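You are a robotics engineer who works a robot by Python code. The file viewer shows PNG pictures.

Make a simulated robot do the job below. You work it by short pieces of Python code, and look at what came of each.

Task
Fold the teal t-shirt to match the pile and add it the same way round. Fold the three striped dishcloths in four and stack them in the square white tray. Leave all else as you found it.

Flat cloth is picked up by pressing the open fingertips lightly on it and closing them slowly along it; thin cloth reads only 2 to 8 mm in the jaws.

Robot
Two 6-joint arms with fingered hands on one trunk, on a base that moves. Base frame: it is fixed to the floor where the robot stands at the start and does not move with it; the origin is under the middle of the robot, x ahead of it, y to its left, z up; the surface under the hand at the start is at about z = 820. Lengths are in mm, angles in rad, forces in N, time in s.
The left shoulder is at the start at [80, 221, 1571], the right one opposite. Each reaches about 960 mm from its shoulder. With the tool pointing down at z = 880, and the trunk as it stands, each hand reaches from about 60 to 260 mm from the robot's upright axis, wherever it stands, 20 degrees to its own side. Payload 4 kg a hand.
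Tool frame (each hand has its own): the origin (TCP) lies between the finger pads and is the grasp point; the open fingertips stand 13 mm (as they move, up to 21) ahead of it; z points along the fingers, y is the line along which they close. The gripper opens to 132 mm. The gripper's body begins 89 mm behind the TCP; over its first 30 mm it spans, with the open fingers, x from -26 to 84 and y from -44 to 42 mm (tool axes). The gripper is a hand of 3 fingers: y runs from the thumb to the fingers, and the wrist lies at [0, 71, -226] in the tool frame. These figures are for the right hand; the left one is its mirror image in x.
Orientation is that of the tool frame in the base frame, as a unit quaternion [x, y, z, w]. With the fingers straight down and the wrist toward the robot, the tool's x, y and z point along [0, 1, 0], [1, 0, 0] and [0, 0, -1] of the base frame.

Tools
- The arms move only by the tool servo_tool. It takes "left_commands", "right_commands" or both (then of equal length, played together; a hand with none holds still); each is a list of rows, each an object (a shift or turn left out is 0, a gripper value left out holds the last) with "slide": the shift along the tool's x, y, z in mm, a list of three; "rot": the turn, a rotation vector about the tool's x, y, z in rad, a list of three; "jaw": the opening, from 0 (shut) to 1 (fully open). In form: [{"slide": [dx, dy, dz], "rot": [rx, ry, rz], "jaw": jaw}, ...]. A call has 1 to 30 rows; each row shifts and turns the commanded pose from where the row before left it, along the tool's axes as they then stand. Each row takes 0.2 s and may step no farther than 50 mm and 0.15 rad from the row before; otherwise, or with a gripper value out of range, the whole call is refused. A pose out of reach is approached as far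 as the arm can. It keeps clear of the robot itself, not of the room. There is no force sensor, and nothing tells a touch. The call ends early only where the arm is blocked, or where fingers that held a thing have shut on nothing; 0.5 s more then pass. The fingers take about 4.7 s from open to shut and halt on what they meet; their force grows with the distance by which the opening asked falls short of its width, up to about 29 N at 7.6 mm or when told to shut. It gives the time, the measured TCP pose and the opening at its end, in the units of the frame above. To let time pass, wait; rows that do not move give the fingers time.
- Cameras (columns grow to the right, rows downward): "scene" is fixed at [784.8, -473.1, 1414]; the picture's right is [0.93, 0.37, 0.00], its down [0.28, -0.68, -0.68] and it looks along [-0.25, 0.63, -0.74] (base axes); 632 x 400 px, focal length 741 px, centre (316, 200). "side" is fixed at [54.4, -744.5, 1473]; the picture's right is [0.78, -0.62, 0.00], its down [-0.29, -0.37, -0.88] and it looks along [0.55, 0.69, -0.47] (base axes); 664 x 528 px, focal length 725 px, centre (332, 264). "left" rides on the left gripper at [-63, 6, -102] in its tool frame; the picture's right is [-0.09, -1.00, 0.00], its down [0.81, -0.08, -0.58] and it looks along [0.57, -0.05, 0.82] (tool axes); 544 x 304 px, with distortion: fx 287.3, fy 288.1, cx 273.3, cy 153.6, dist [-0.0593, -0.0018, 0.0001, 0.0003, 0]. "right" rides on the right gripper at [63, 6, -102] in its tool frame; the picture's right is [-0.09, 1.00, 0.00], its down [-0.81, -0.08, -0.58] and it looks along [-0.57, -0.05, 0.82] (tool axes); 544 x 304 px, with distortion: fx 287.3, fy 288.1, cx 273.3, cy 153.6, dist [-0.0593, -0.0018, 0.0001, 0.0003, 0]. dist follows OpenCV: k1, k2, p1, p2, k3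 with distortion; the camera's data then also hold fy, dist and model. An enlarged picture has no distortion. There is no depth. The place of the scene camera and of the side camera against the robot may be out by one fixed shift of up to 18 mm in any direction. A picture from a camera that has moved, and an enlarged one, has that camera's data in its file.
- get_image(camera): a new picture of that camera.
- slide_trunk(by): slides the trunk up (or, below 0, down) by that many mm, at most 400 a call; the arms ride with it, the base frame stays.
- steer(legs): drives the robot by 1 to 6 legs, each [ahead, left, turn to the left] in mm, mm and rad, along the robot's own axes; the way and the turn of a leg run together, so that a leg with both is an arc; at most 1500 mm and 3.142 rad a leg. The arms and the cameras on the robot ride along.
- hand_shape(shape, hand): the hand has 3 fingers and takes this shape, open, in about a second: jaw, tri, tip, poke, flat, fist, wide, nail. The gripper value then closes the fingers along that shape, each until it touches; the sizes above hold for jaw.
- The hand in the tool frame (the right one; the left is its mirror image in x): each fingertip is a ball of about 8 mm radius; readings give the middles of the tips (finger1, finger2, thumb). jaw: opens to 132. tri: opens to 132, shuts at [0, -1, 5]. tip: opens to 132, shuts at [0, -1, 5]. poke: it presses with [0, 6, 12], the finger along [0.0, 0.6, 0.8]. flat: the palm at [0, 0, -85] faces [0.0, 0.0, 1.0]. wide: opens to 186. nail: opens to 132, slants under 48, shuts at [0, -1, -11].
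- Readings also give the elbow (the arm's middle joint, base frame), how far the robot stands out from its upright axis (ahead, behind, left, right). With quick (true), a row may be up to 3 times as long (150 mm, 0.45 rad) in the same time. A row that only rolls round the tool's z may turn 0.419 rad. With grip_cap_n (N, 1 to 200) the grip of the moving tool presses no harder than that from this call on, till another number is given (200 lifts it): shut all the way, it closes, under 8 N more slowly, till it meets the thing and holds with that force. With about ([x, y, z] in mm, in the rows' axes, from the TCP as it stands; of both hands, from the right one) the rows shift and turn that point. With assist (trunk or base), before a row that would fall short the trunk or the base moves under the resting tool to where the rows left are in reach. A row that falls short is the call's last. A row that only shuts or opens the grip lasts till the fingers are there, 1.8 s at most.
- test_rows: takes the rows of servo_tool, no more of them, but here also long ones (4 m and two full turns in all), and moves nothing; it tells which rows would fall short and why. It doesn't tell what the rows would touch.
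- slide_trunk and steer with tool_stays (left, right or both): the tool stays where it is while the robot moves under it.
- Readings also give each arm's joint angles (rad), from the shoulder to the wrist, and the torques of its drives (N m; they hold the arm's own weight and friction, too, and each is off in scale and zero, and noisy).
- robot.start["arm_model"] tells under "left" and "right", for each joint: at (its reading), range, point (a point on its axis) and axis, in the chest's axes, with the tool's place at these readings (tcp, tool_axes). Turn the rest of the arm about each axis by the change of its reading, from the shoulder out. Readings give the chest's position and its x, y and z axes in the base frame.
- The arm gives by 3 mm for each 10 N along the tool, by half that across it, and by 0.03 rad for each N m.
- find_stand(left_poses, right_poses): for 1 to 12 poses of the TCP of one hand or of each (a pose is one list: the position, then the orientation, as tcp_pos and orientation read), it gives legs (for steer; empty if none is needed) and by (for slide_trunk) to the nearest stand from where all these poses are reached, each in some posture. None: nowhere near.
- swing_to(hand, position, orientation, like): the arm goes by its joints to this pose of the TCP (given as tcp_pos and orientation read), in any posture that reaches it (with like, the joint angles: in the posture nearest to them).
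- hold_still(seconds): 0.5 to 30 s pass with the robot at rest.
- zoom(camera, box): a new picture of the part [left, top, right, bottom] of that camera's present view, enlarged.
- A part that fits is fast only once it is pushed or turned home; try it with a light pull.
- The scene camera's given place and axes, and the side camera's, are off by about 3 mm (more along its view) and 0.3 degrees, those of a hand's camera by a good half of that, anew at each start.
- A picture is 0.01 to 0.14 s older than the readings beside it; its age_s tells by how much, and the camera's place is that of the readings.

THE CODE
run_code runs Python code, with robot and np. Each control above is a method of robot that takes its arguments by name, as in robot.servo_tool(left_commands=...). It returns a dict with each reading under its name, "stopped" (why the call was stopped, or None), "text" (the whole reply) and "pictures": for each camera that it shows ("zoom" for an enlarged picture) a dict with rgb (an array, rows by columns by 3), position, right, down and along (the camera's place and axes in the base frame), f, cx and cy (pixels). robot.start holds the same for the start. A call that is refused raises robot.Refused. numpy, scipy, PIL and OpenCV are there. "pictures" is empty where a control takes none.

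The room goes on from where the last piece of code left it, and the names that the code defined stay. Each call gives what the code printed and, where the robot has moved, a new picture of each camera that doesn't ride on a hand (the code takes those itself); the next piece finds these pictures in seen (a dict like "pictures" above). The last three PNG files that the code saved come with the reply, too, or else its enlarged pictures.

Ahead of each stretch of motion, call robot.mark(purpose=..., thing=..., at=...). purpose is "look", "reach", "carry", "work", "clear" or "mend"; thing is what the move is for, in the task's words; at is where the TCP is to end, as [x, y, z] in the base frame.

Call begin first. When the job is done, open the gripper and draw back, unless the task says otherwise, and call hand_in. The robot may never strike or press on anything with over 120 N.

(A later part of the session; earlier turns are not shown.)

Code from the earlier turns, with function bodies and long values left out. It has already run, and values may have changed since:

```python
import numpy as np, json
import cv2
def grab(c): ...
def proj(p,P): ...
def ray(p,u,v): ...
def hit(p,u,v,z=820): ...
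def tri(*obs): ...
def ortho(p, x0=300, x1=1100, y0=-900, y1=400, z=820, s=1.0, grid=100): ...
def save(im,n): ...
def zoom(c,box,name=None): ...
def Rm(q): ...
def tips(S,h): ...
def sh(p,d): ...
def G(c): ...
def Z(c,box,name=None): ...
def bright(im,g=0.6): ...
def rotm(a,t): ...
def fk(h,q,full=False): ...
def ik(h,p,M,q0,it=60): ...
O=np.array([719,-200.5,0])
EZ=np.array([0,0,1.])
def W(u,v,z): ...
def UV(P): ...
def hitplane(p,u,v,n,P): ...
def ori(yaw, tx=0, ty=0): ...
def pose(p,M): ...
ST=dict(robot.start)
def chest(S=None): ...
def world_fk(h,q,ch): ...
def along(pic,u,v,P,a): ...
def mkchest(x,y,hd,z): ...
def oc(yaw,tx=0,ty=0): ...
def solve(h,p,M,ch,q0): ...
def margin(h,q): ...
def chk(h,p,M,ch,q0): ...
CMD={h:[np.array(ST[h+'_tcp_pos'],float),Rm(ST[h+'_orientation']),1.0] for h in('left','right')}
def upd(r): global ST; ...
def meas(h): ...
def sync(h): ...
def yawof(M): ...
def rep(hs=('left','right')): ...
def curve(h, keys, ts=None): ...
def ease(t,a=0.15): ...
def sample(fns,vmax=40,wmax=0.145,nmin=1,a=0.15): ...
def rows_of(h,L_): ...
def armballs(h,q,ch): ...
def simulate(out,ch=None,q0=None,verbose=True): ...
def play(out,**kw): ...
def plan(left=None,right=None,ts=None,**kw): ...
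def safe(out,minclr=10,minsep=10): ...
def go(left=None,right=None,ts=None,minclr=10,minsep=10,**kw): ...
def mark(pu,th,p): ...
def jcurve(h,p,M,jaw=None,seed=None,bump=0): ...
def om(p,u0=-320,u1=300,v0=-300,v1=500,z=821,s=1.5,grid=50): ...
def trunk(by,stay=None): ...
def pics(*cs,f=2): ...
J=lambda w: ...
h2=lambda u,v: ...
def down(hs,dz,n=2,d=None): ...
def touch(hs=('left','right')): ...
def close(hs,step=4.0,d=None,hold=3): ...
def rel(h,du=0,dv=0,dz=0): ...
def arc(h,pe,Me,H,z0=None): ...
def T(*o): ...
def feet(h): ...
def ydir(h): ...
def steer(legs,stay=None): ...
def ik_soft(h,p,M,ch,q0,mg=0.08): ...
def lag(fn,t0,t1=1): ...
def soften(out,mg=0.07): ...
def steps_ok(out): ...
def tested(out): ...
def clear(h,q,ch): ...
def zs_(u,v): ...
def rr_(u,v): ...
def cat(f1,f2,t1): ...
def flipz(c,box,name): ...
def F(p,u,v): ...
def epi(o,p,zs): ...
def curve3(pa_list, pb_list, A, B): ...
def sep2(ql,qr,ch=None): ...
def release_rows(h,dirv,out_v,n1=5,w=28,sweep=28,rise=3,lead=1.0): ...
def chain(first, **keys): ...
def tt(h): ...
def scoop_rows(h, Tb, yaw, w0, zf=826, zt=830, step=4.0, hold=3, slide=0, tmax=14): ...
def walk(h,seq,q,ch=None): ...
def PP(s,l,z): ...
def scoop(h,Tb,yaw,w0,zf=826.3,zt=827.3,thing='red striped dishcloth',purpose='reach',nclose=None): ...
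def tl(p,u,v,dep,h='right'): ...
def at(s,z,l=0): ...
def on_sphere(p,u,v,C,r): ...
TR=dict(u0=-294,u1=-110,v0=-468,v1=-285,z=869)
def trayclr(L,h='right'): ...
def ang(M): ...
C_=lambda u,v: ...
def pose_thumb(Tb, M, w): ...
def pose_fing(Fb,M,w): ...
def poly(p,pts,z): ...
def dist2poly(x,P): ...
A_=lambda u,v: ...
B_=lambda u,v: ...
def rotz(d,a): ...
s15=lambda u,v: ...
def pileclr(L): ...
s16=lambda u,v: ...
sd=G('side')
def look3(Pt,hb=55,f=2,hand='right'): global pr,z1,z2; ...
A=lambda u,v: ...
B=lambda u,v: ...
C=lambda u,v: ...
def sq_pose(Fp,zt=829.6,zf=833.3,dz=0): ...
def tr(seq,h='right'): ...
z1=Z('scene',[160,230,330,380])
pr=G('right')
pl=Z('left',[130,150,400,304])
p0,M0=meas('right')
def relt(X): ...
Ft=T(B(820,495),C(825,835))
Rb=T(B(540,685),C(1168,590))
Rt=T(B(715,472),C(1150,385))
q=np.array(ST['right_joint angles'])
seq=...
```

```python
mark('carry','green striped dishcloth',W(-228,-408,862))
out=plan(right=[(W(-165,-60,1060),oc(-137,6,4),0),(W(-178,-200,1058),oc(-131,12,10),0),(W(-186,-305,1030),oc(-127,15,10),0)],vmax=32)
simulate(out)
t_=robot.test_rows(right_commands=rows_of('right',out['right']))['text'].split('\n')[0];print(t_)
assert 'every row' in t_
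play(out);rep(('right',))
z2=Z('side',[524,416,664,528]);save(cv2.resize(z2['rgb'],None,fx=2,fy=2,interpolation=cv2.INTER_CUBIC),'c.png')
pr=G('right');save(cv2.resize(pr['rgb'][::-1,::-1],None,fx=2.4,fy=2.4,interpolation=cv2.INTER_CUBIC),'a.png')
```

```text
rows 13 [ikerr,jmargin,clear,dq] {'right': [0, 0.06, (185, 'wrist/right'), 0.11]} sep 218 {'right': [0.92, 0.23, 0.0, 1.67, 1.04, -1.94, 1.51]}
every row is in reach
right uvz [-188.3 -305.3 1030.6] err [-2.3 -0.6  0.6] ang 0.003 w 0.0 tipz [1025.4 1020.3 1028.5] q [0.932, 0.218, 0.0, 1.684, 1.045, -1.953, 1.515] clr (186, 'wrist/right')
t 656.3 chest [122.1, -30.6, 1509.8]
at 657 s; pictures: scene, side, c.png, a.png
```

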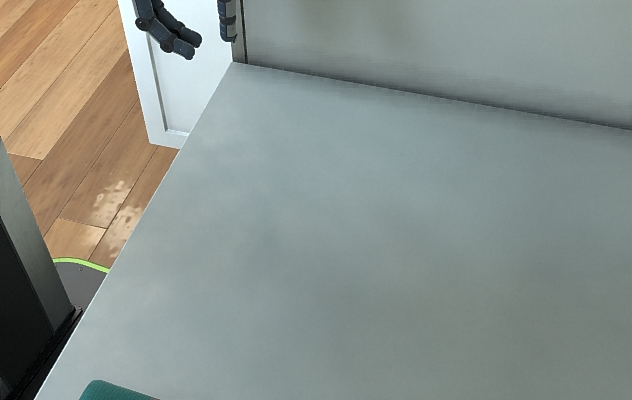

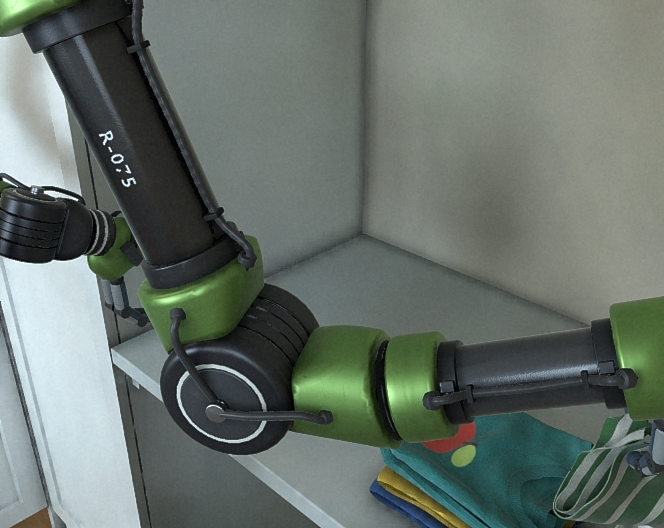

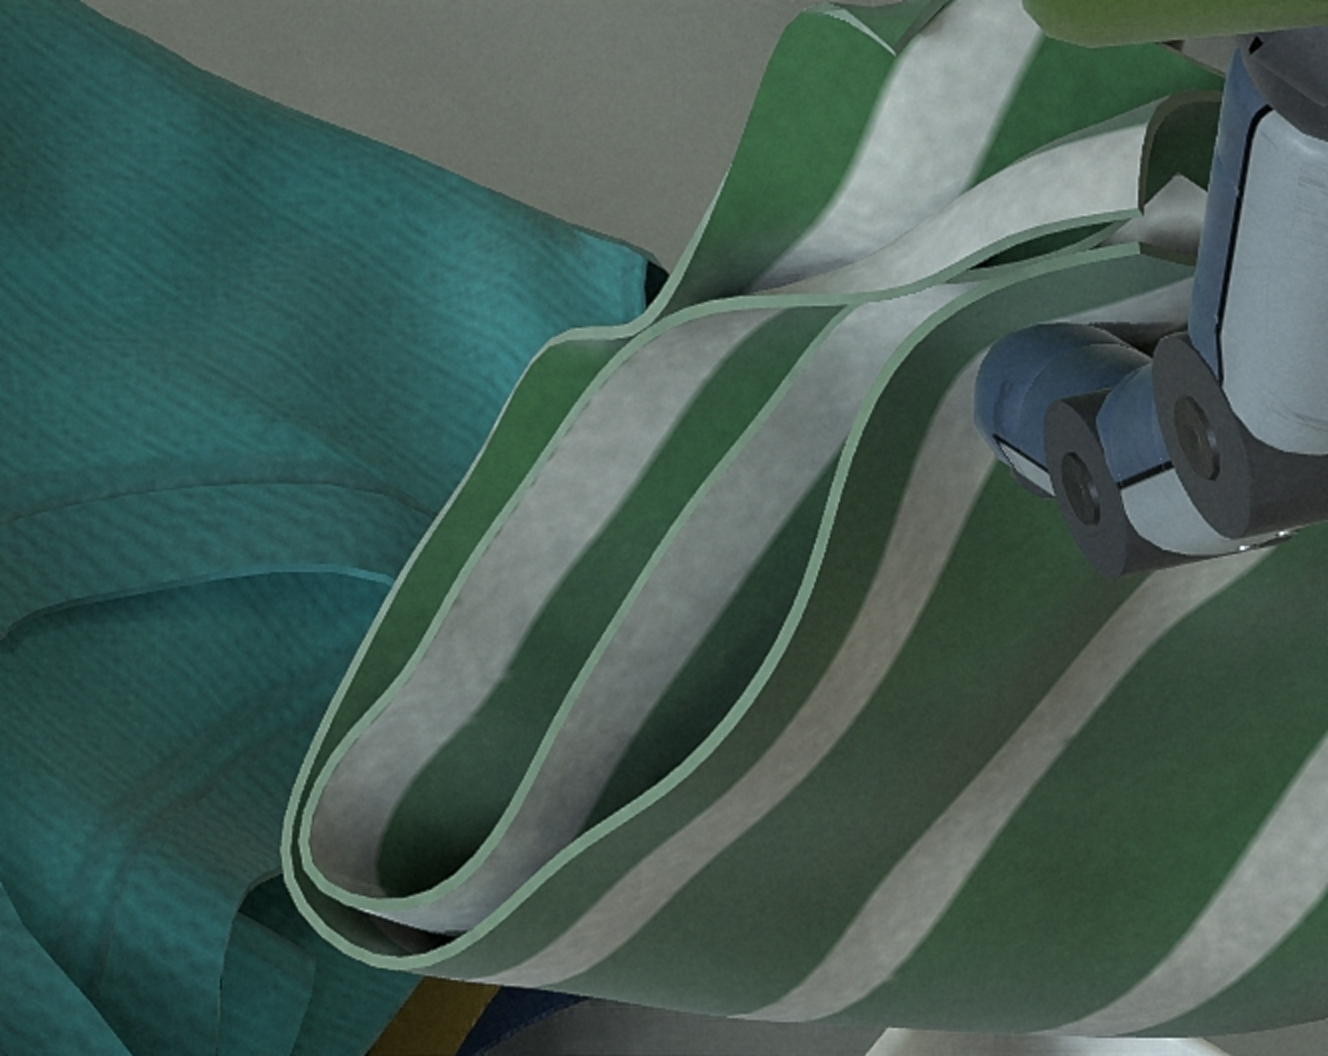

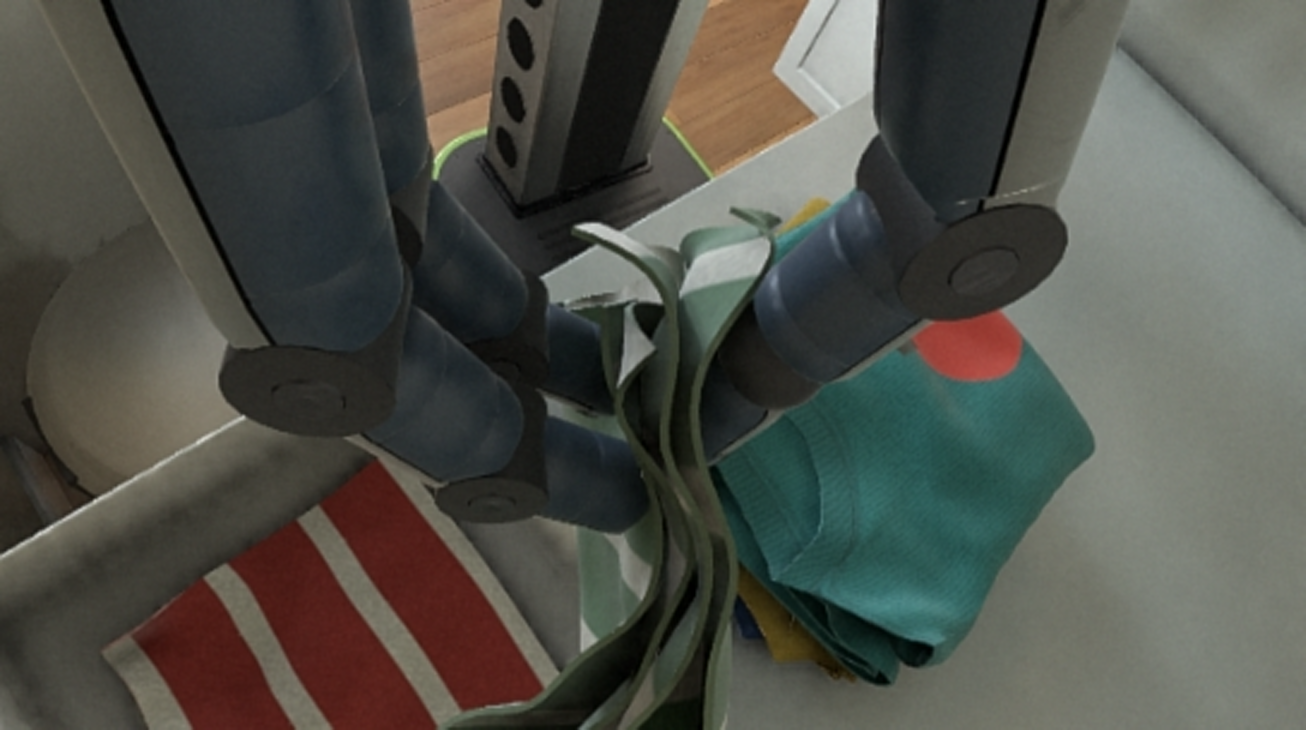

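```python
p1,M1=meas('right')
Nn=np.array([-81,9,66.]);Fn=np.array([28,-15,135.]);Ls=np.linalg.norm(Fn-Nn)
pts=[]
for s_,px in[(0,(335,945)),(18,(520,982)),(57,(775,1018)),(95,(1090,1033))]:
    r_=np.linalg.norm(Nn+(Fn-Nn)*s_/Ls);X=on_sphere(*C(*px),p1,r_)
    print(s_,round(r_),X and X[1],X and (M1.T@(W(*X[1])-p1)).round(),'rigid',UV(p1+M1@(Nn+(Fn-Nn)*s_/Ls)),proj(z2,p1+M1@(Nn+(Fn-Nn)*s_/Ls))*2)
print('rigid F',UV(p1+M1@Fn)-UV(p1))
print('red corners',UV(hit(*A(103,650),830)),UV(hit(*A(385,455),833)))
```

```text
0 105 [-236.9 -260.7  949.1] [-79.  15.  68.] rigid [-235.7 -254.8  951.8] [291.25111254 886.59791051]
18 100 [-220.4 -273.5  940.9] [-60.  17.  79.] rigid [-219.6 -260.7  946.2] [415.6416447  871.57257664]
57 102 [-196.2 -290.8  930.2] [-32.  20.  95.] rigid [-184.8 -273.5  934.1] [674.33845338 840.32417008]
95 116 [-162.3 -311.4  917.4] [  4.  19. 115.] rigid [-150.9 -286.   922.2] [913.09296171 811.48462628]
rigid F [  69.7    7.5 -119.7]
red corners [-263.  -441.3  830. ] [-264.9 -319.5  833. ]
at 657 s; pictures: none, as the robot has not moved
```

```python
q=np.array(ST['right_joint angles'])
for yaw,tx,ty in[(-116,12,4),(-112,12,6),(-118,15,4),(-112,6,4),(-116,18,6)]:
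    M=oc(yaw,tx,ty)
    qq,e=solve('right',W(-182,-332,966),M,chest(),q)
    # hanging model: in-plane rigid, out-of-plane half-way to the vertical
    Mh=oc(yaw,tx*0.45,ty)
    off=lambda X:(UV(O+Mh@np.array(X,float)))
    print((yaw,tx,ty),qq[4:].round(2),round(e),'F',off([29,-10,134]),'N',off([-80,9,66]),'R',off([84,22,51]))
Mh=oc(-127,15*.45,10);print('check',UV(O+Mh@np.array([29,-10,134])),UV(O+Mh@np.array([-80,9,66])))
```

```text
(-116, 12, 4) [ 0.88 -2.01  1.24] 1 F [  44.2    3.3 -130.1] N [-68.6  31.  -71.9] R [ 70.8 -54.2 -46.9]
(-112, 12, 6) [ 0.87 -2.01  1.17] 10 F [  48.     4.5 -128.7] N [-68.1  25.4 -74.5] R [ 75.7 -49.9 -43.8]
(-118, 15, 4) [ 0.93 -2.    1.26] 0 F [  45.7    4.5 -129.6] N [-66.7  34.8 -72. ] R [ 69.4 -55.6 -47.3]
(-112, 6, 4) [ 0.77 -2.01  1.2 ] 6 F [  41.6    0.7 -131. ] N [-71.8  23.  -71.8] R [ 73.6 -51.1 -46. ]
(-116, 18, 6) [ 0.97 -2.01  1.21] 4 F [  50.9    6.6 -127.5] N [-64.6  33.2 -74.5] R [ 72.9 -53.2 -44.6]
check [  56.3  -11.3 -124.9] [-53.6  40.8 -79.4]
at 657 s; pictures: none, as the robot has not moved
```

```python
keys=[(W(-185,-325,990),oc(-121,15,7),0),(W(-185,-327,965),oc(-119,15,4),0),(W(-203,-353,949),oc(-119,13,3),0),(W(-218,-381,921),oc(-120,7,1),0),(W(-226,-400,886),oc(-122,-5,0),0),(W(-228,-408,864),oc(-126,-15,0),0)]
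out=plan(right=keys,vmax=14)
simulate(out);print(trayclr(out['right']))
t_=robot.test_rows(right_commands=rows_of('right',out['right']))['text'].split('\n')[0];print(t_)
assert 'every row' in t_
play(out);rep(('right',))
pr=G('right');save(cv2.resize(pr['rgb'][::-1,::-1],None,fx=2.4,fy=2.4,interpolation=cv2.INTER_CUBIC),'a.png')
```

```text
rows 25 [ikerr,jmargin,clear,dq] {'right': [0, 0.01, (49, 'cam/top'), 0.07]} sep 316 {'right': [0.85, 0.41, 0.0, 1.03, 0.41, -1.6, 1.2]}
(24.1, 24, (13, 25.0, -10))
every row is in reach
right uvz [-229.1 -408.3  865.4] err [-1.  -0.5  1.4] ang 0.005 w 0.0 tipz [862.2 860.4 859.4] q [0.864, 0.394, 0.0, 1.063, 0.412, -1.618, 1.199] clr (52, 'cam/top')
t 663.6 chest [122.3, -31.0, 1509.8]
at 664 s; pictures: scene, side, a.png
```

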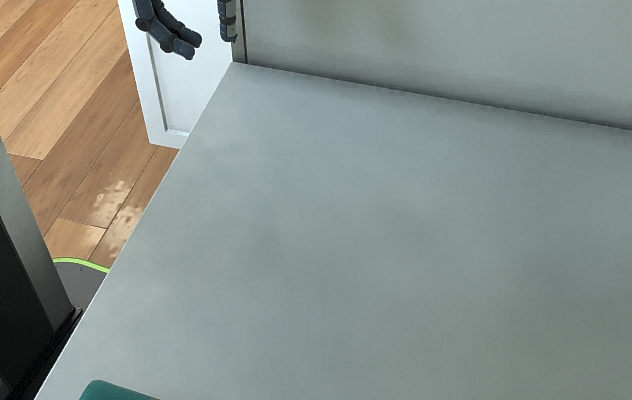

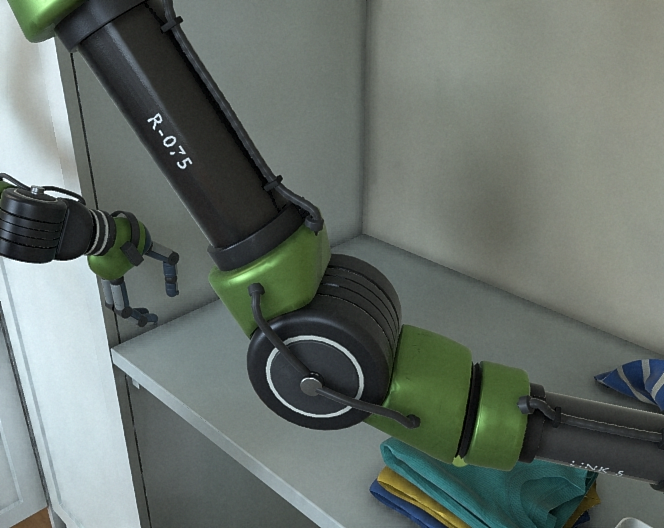

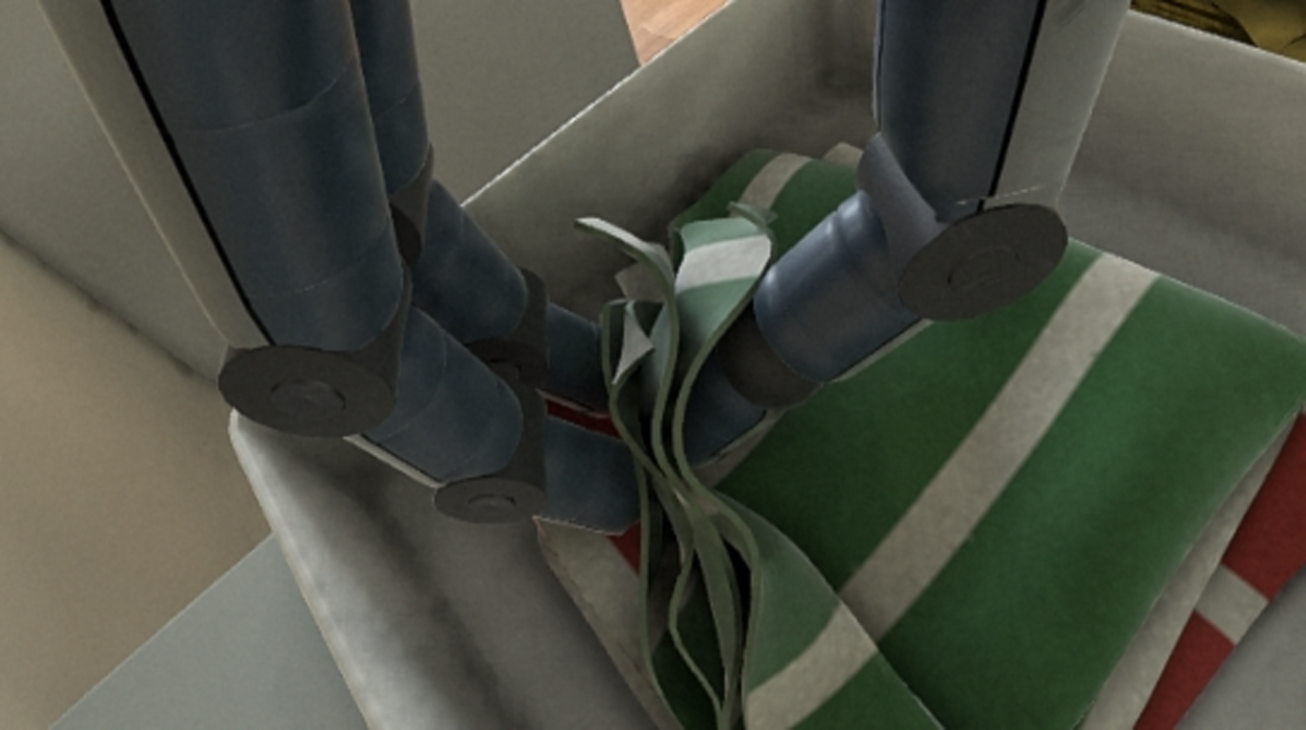

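```python
for n,px,z in[('N',(755,152),848),('spine b3',(1130,262),848),('F',(1306,345),845),('far fold',(1140,728),838),('far fold',(1290,420),838),('red edge',(1200,700),830),('red N',(845,145),833)]:
    print(n,UV(hit(*A(*px),z)))
im=om(pr,-320,-90,-490,-260,z=843,s=3);save(im,'b.png')
```

```text
N [-272.2 -338.5  848. ]
spine b3 [-187.6 -320.9  848. ]
F [-155.7 -317.5  845. ]
far fold [-143.1 -390.4  838. ]
far fold [-150.6 -328.1  838. ]
red edge [-137.4 -378.   830. ]
red N [-266.3 -311.5  833. ]
at 664 s; pictures: b.png
```

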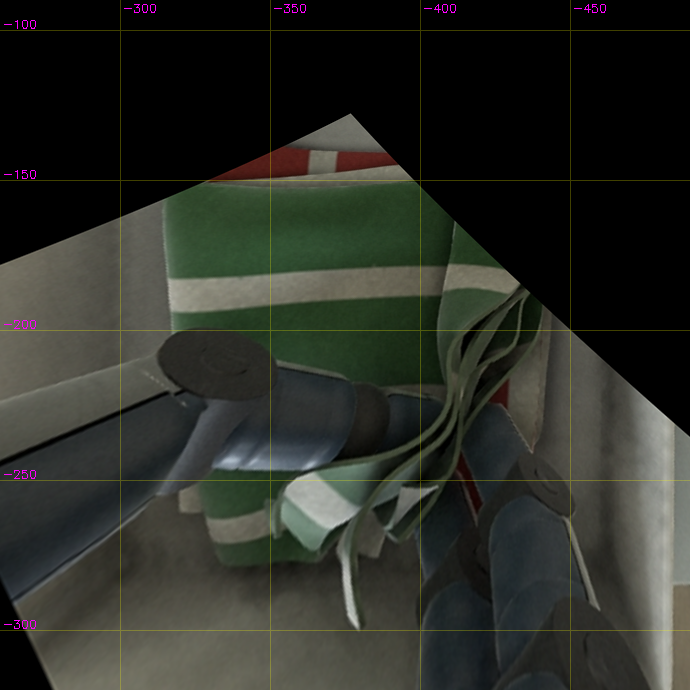

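```python
p,M,_=CMD['right'];Tb0=UV(p+M@np.array([0,-12,4.5]));print(Tb0)
L=[]
for i,w in enumerate((15,21,27,33,39,45)):
    s=(i+1)/6;M_=oc(-126-3*s,-15-9*s,0)
    L.append((pose_thumb((Tb0[0]-3*s,Tb0[1]-4*s,Tb0[2]-2*s),M_,w),M_,J(w)))
print([trayclr([r]) for r in L]);print([UV(p+M_@np.array([0,j*66+8,5])).round().tolist() for p,M_,j in L])
mark('clear','green striped dishcloth',L[-1][0])
assert trayclr(L)[0]>4
play({'right':L});rep(('right',))
pr=G('right');save(cv2.resize(pr['rgb'][::-1,::-1],None,fx=2.4,fy=2.4,interpolation=cv2.INTER_CUBIC),'a.png')
```

```text
[-221.9 -399.6  856.5]
[(17.1, 0, (13, 32.5, -10)), (14.9, 0, (13, 35.5, -10)), (13.9, 0, (13, 38.5, -10)), (12.7, 0, (12, 24.5, 5)), (9.3, 0, (12, 27.5, 5)), (7.4, 0, (12, 30.5, 5))]
[[-241.0, -425.0, 865.0], [-245.0, -430.0, 867.0], [-249.0, -435.0, 870.0], [-253.0, -439.0, 873.0], [-257.0, -444.0, 876.0], [-261.0, -448.0, 879.0]]
right uvz [-242.8 -424.   873.1] err [-1.   0.5  1.7] ang 0.003 w 45.1 tipz [881.3 879.9 856.8] q [0.833, 0.368, 0.0, 1.124, 0.272, -1.566, 1.286] clr (56, 'cam/top')
t 665.3 chest [122.4, -30.9, 1509.8]
at 665 s; pictures: scene, side, a.png
```

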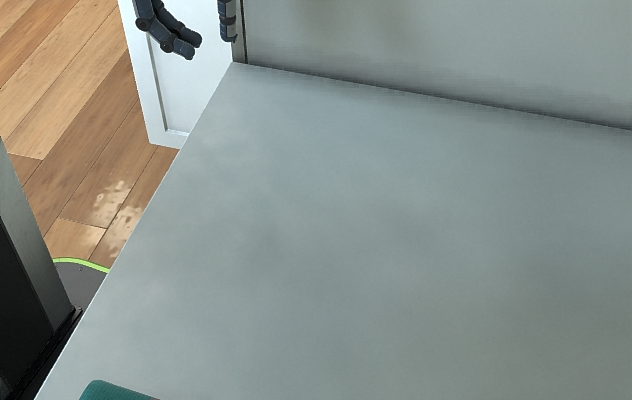

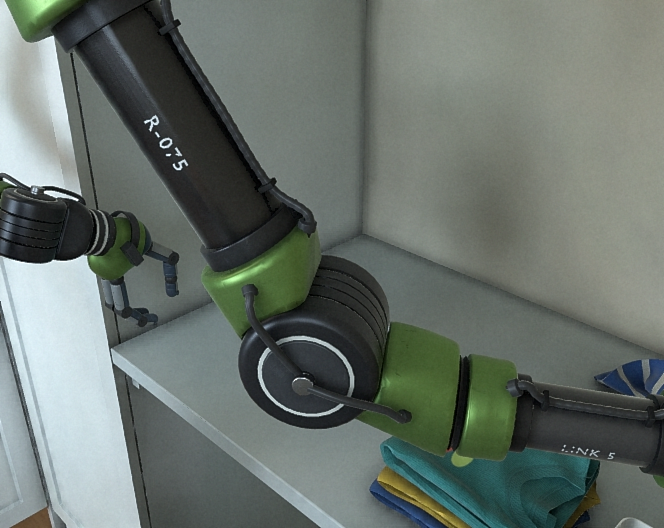

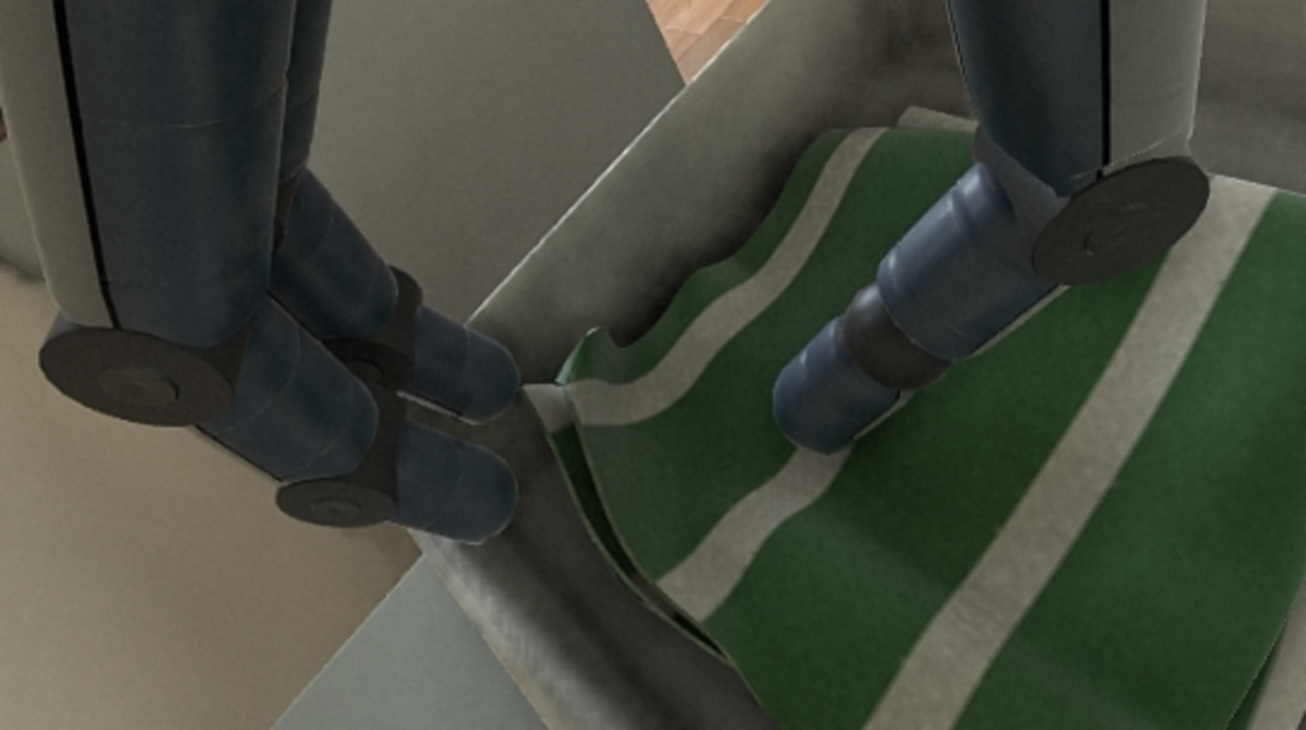

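```python
p,M,j=CMD['right']
keys=[(rel('right',-8,-9,10),M,J(47)),(rel('right',-10,-10,35),oc(-130,-18,0),J(50)),(W(-160,-400,1010),oc(-135,0,10),J(50))]
mark('clear','green striped dishcloth',keys[-1][0])
out=plan(right=keys,vmax=25)
simulate(out);print(trayclr(out['right']))
t_=robot.test_rows(right_commands=rows_of('right',out['right']))['text'].split('\n')[0];print(t_)
assert 'every row' in t_ and trayclr(out['right'])[0]>4
play(out);rep(('right',))
pr=G('right');save(cv2.resize(pr['rgb'][::-1,::-1],None,fx=2.4,fy=2.4,interpolation=cv2.INTER_CUBIC),'a.png')
save(om(pr,-320,-90,-490,-260,z=843,s=3),'b.png')
```

```text
rows 11 [ikerr,jmargin,clear,dq] {'right': [0, 0.2, (56, 'cam/top'), 0.08]} sep 353 {'right': [0.87, 0.4, 0.0, 1.43, 0.73, -1.77, 1.48]}
(6.9, 0, (12, 31.5, 5))
every row is in reach
right uvz [-160.9 -400.  1011.5] err [-0.9 -0.1  1.5] ang 0.004 w 49.5 tipz [1008.5 1004.  1008.2] q [0.874, 0.393, 0.0, 1.454, 0.738, -1.785, 1.484] clr (144, 'wrist/right')
t 668.2 chest [122.4, -31.1, 1509.8]
at 668 s; pictures: scene, side, a.png, b.png
```

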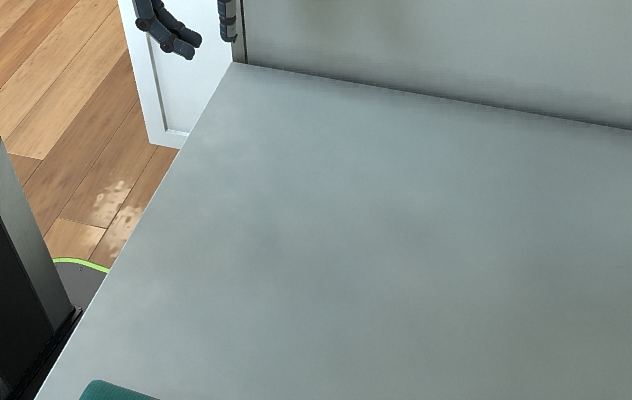

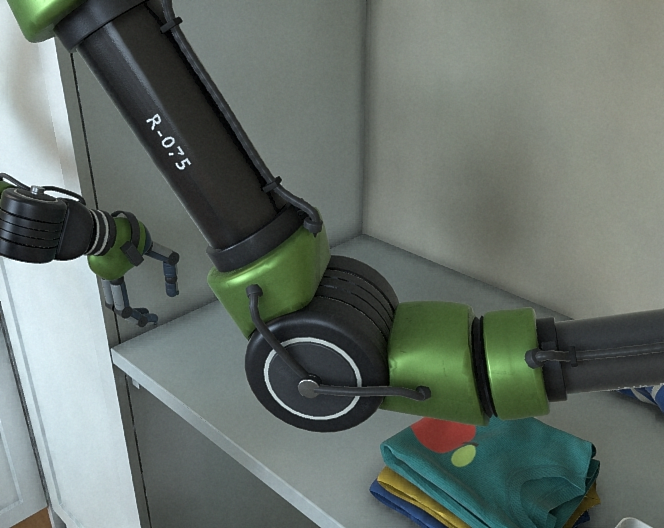

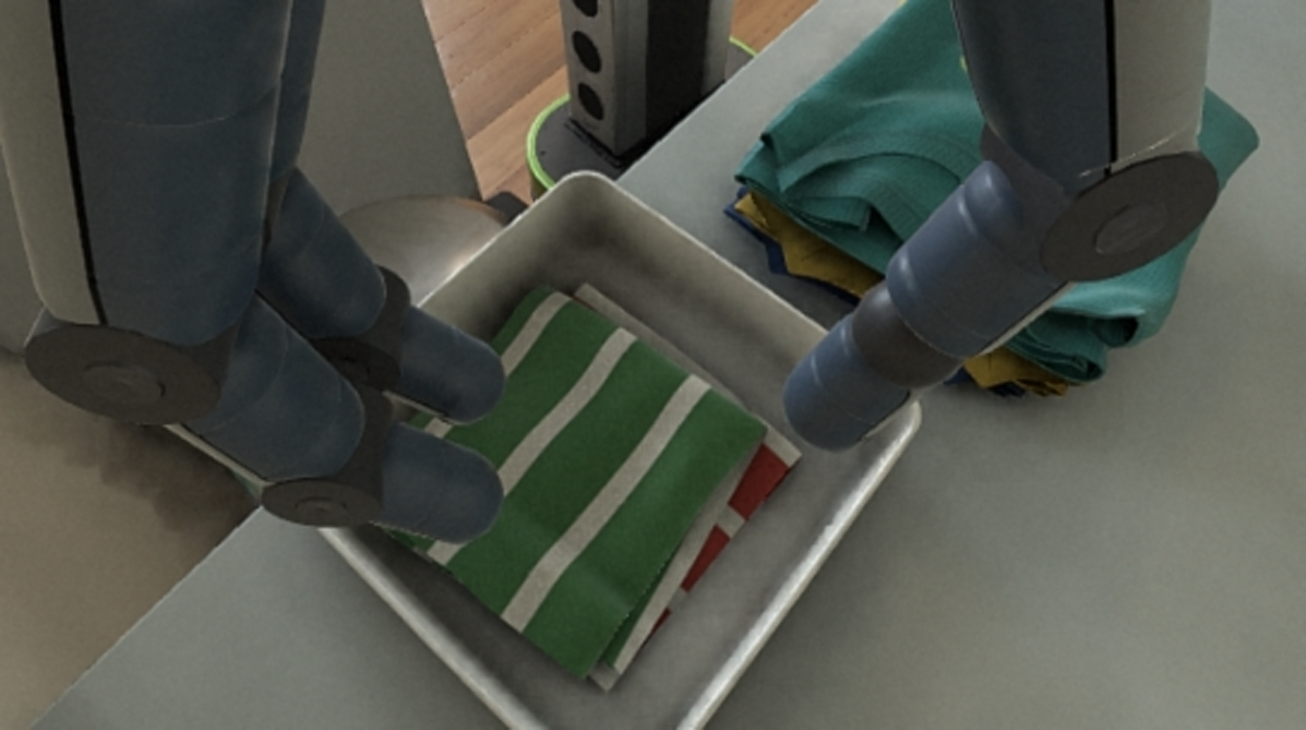

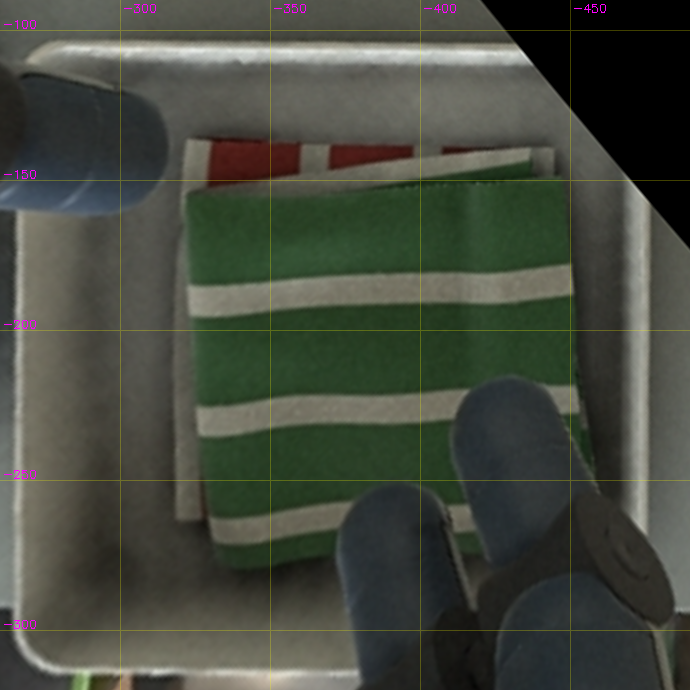

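```python
keys=[(W(-70,-345,1005),oc(-140,4,12),J(56))]
mark('reach','blue striped dishcloth',W(170,-200,960))
out=plan(right=keys,vmax=30)
simulate(out)
t_=robot.test_rows(right_commands=rows_of('right',out['right']))['text'].split('\n')[0];print(t_)
assert 'every row' in t_
play(out);rep(('right',))
pr=G('right');save(cv2.resize(pr['rgb'][::-1,::-1],None,fx=2.4,fy=2.4,interpolation=cv2.INTER_CUBIC),'a.png')
print((np.array([543,303])-proj(pr,W(-270,-450,845)))*2.4)
zl=Z('left',[330,200,480,304]);save(cv2.resize(zl['rgb'],None,fx=2,fy=2,interpolation=cv2.INTER_CUBIC),'b.png')
```

```text
rows 5 [ikerr,jmargin,clear,dq] {'right': [0, 0.27, (152, 'wrist/right'), 0.06]} sep 342 {'right': [0.69, 0.39, 0.0, 1.41, 0.75, -1.54, 1.64]}
every row is in reach
right uvz [ -71.8 -344.7 1007.2] err [-1.9  0.1  2.2] ang 0.003 w 55.5 tipz [1002.2  996.9 1006.1] q [0.696, 0.382, 0.0, 1.438, 0.756, -1.555, 1.648] clr (174, 'wrist/camera')
t 669.7 chest [122.7, -30.6, 1509.8]
[ 51.96544784 458.41143634]
at 670 s; pictures: scene, side, a.png, b.png
```

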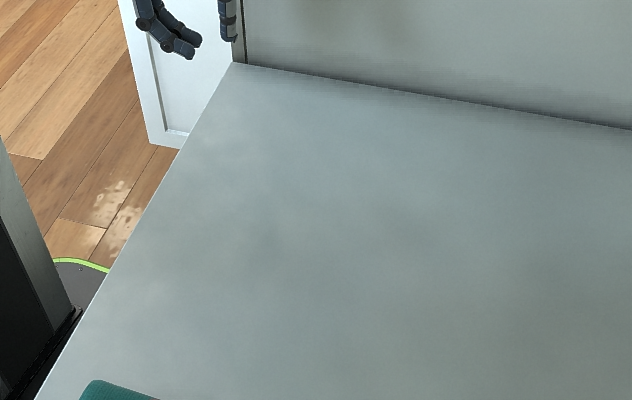

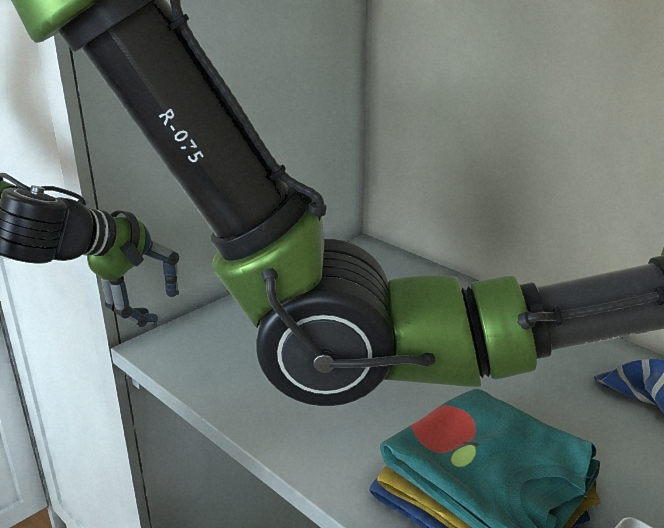

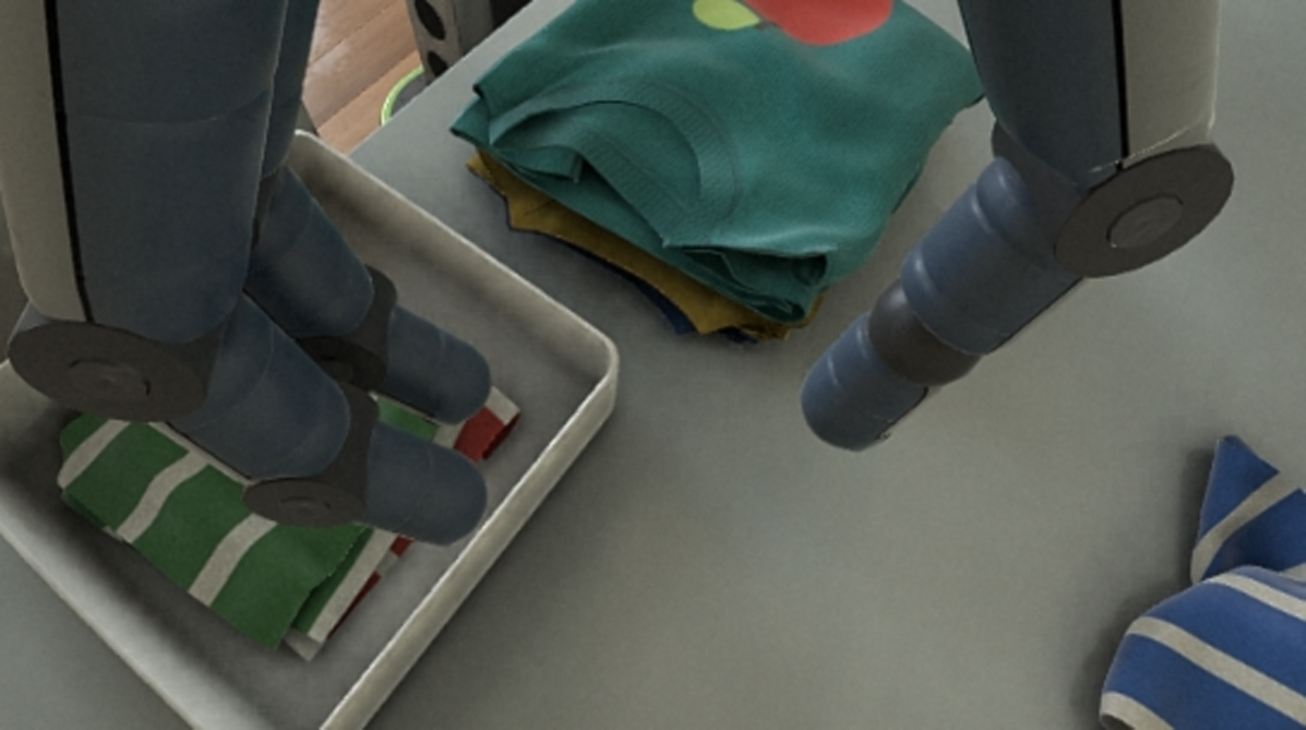

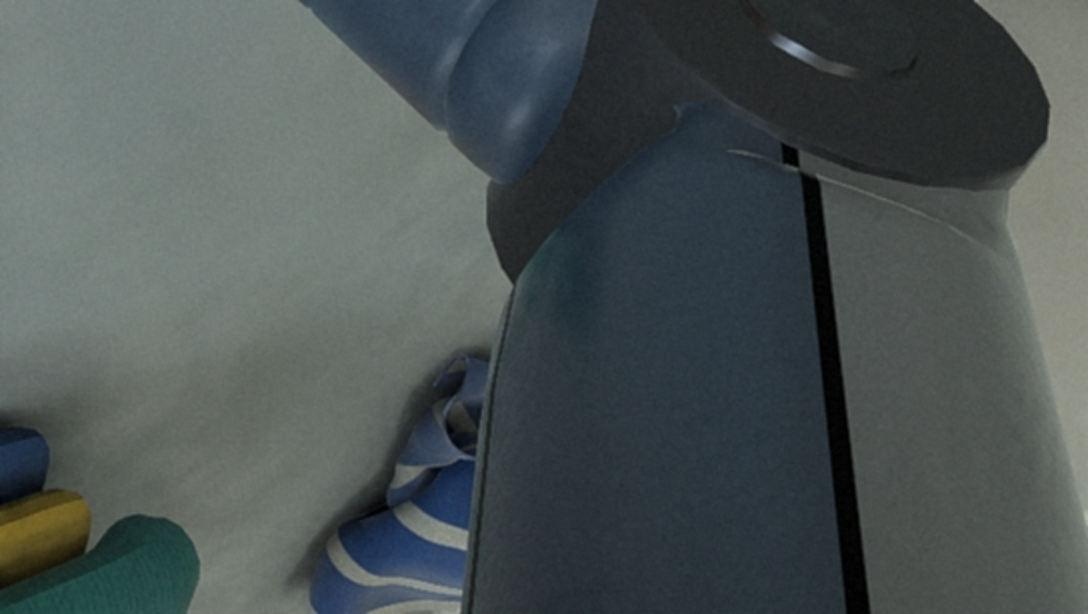

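```python
pr0=pr
q=np.array(ST['right_joint angles']);ql=np.array(ST['left_joint angles']);c0,C0=chest()
for dz in(0,-80,-120,-165):
    ch=(c0+EZ*dz,C0);o=[]
    for p_,M_ in[(W(120,-235,980),oc(-160,15,10)),(W(170,-230,950),oc(-165,18,10)),(W(150,-140,845),oc(-165,15,8)),(W(200,-200,860),oc(-165,20,8))]:
        qq,e=solve('right',p_,M_,ch,q);o.append((round(qq[3],2),round(e),clear('right',qq,ch)))
    qq,e=solve('left',*CMD['left'][:2],ch,ql)
    print(dz,o,'left stay',qq.round(2),round(e),clear('left',qq,ch))
```

```text
0 [(np.float64(1.03), 0, (128, 'thumb/back')), (np.float64(0.6), 0, (80, 'thumb/back')), (np.float64(0.32), 16, (108, 'thumb/back')), (np.float64(0.18), 57, (90, 'thumb/back'))] left stay [-1.1  -0.73  0.    2.16 -1.16 -1.22 -1.57] 0 (34, 'cam/left')
-80 [(np.float64(1.25), 0, (128, 'thumb/back')), (np.float64(0.98), 0, (80, 'thumb/back')), (np.float64(0.84), 0, (96, 'thumb/back')), (np.float64(0.28), 7, (57, 'thumb/back'))] left stay [-1.1  -0.77  0.    2.41 -1.1  -1.31 -1.77] 0 (34, 'cam/left')
-120 [(np.float64(1.33), 0, (128, 'thumb/back')), (np.float64(1.09), 0, (80, 'thumb/back')), (np.float64(1.01), 0, (96, 'thumb/back')), (np.float64(0.6), 0, (51, 'thumb/back'))] left stay [-1.1  -0.77  0.    2.52 -1.07 -1.37 -1.88] 0 (34, 'cam/left')
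-165 [(np.float64(1.41), 0, (116, 'elbow/top')), (np.float64(1.19), 0, (80, 'thumb/back')), (np.float64(1.16), 0, (83, 'fore/top')), (np.float64(0.83), 0, (51, 'thumb/back'))] left stay [-1.1  -0.75  0.    2.57 -1.05 -1.44 -2.01] 37 (32, 'cam/left')
at 670 s; pictures: none, as the robot has not moved
```

```python
keys=[(W(40,-285,995),oc(-150,10,12),J(60)),(W(160,-235,965),oc(-160,17,10),J(60))]
out=plan(right=keys,vmax=35)
simulate(out)
t_=robot.test_rows(right_commands=rows_of('right',out['right']))['text'].split('\n')[0];print(t_)
assert 'every row' in t_
play(out);rep(('right',))
pr=G('right');save(cv2.resize(pr['rgb'][::-1,::-1],None,fx=2.4,fy=2.4,interpolation=cv2.INTER_CUBIC),'a.png')
z2=Z('side',[564,340,664,420]);save(cv2.resize(z2['rgb'],None,fx=2,fy=2,interpolation=cv2.INTER_CUBIC),'c.png')
save(om(pr,80,310,-340,-80,z=835,s=3),'b.png')
```

```text
rows 9 [ikerr,jmargin,clear,dq] {'right': [0, 0.5, (90, 'thumb/back'), 0.17]} sep 335 {'right': [0.32, 0.7, 0.0, 0.71, 0.87, -0.71, 1.83]}
every row is in reach
right uvz [ 158.2 -234.6  967.1] err [-1.8  0.1  2.1] ang 0.003 w 59.3 tipz [953.  949.5 975.5] q [0.319, 0.663, 0.0, 0.791, 0.841, -0.735, 1.878] clr (95, 'thumb/back')
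t 672.0 chest [123.5, -30.3, 1509.8]
at 672 s; pictures: scene, side, a.png, c.png, b.png
```

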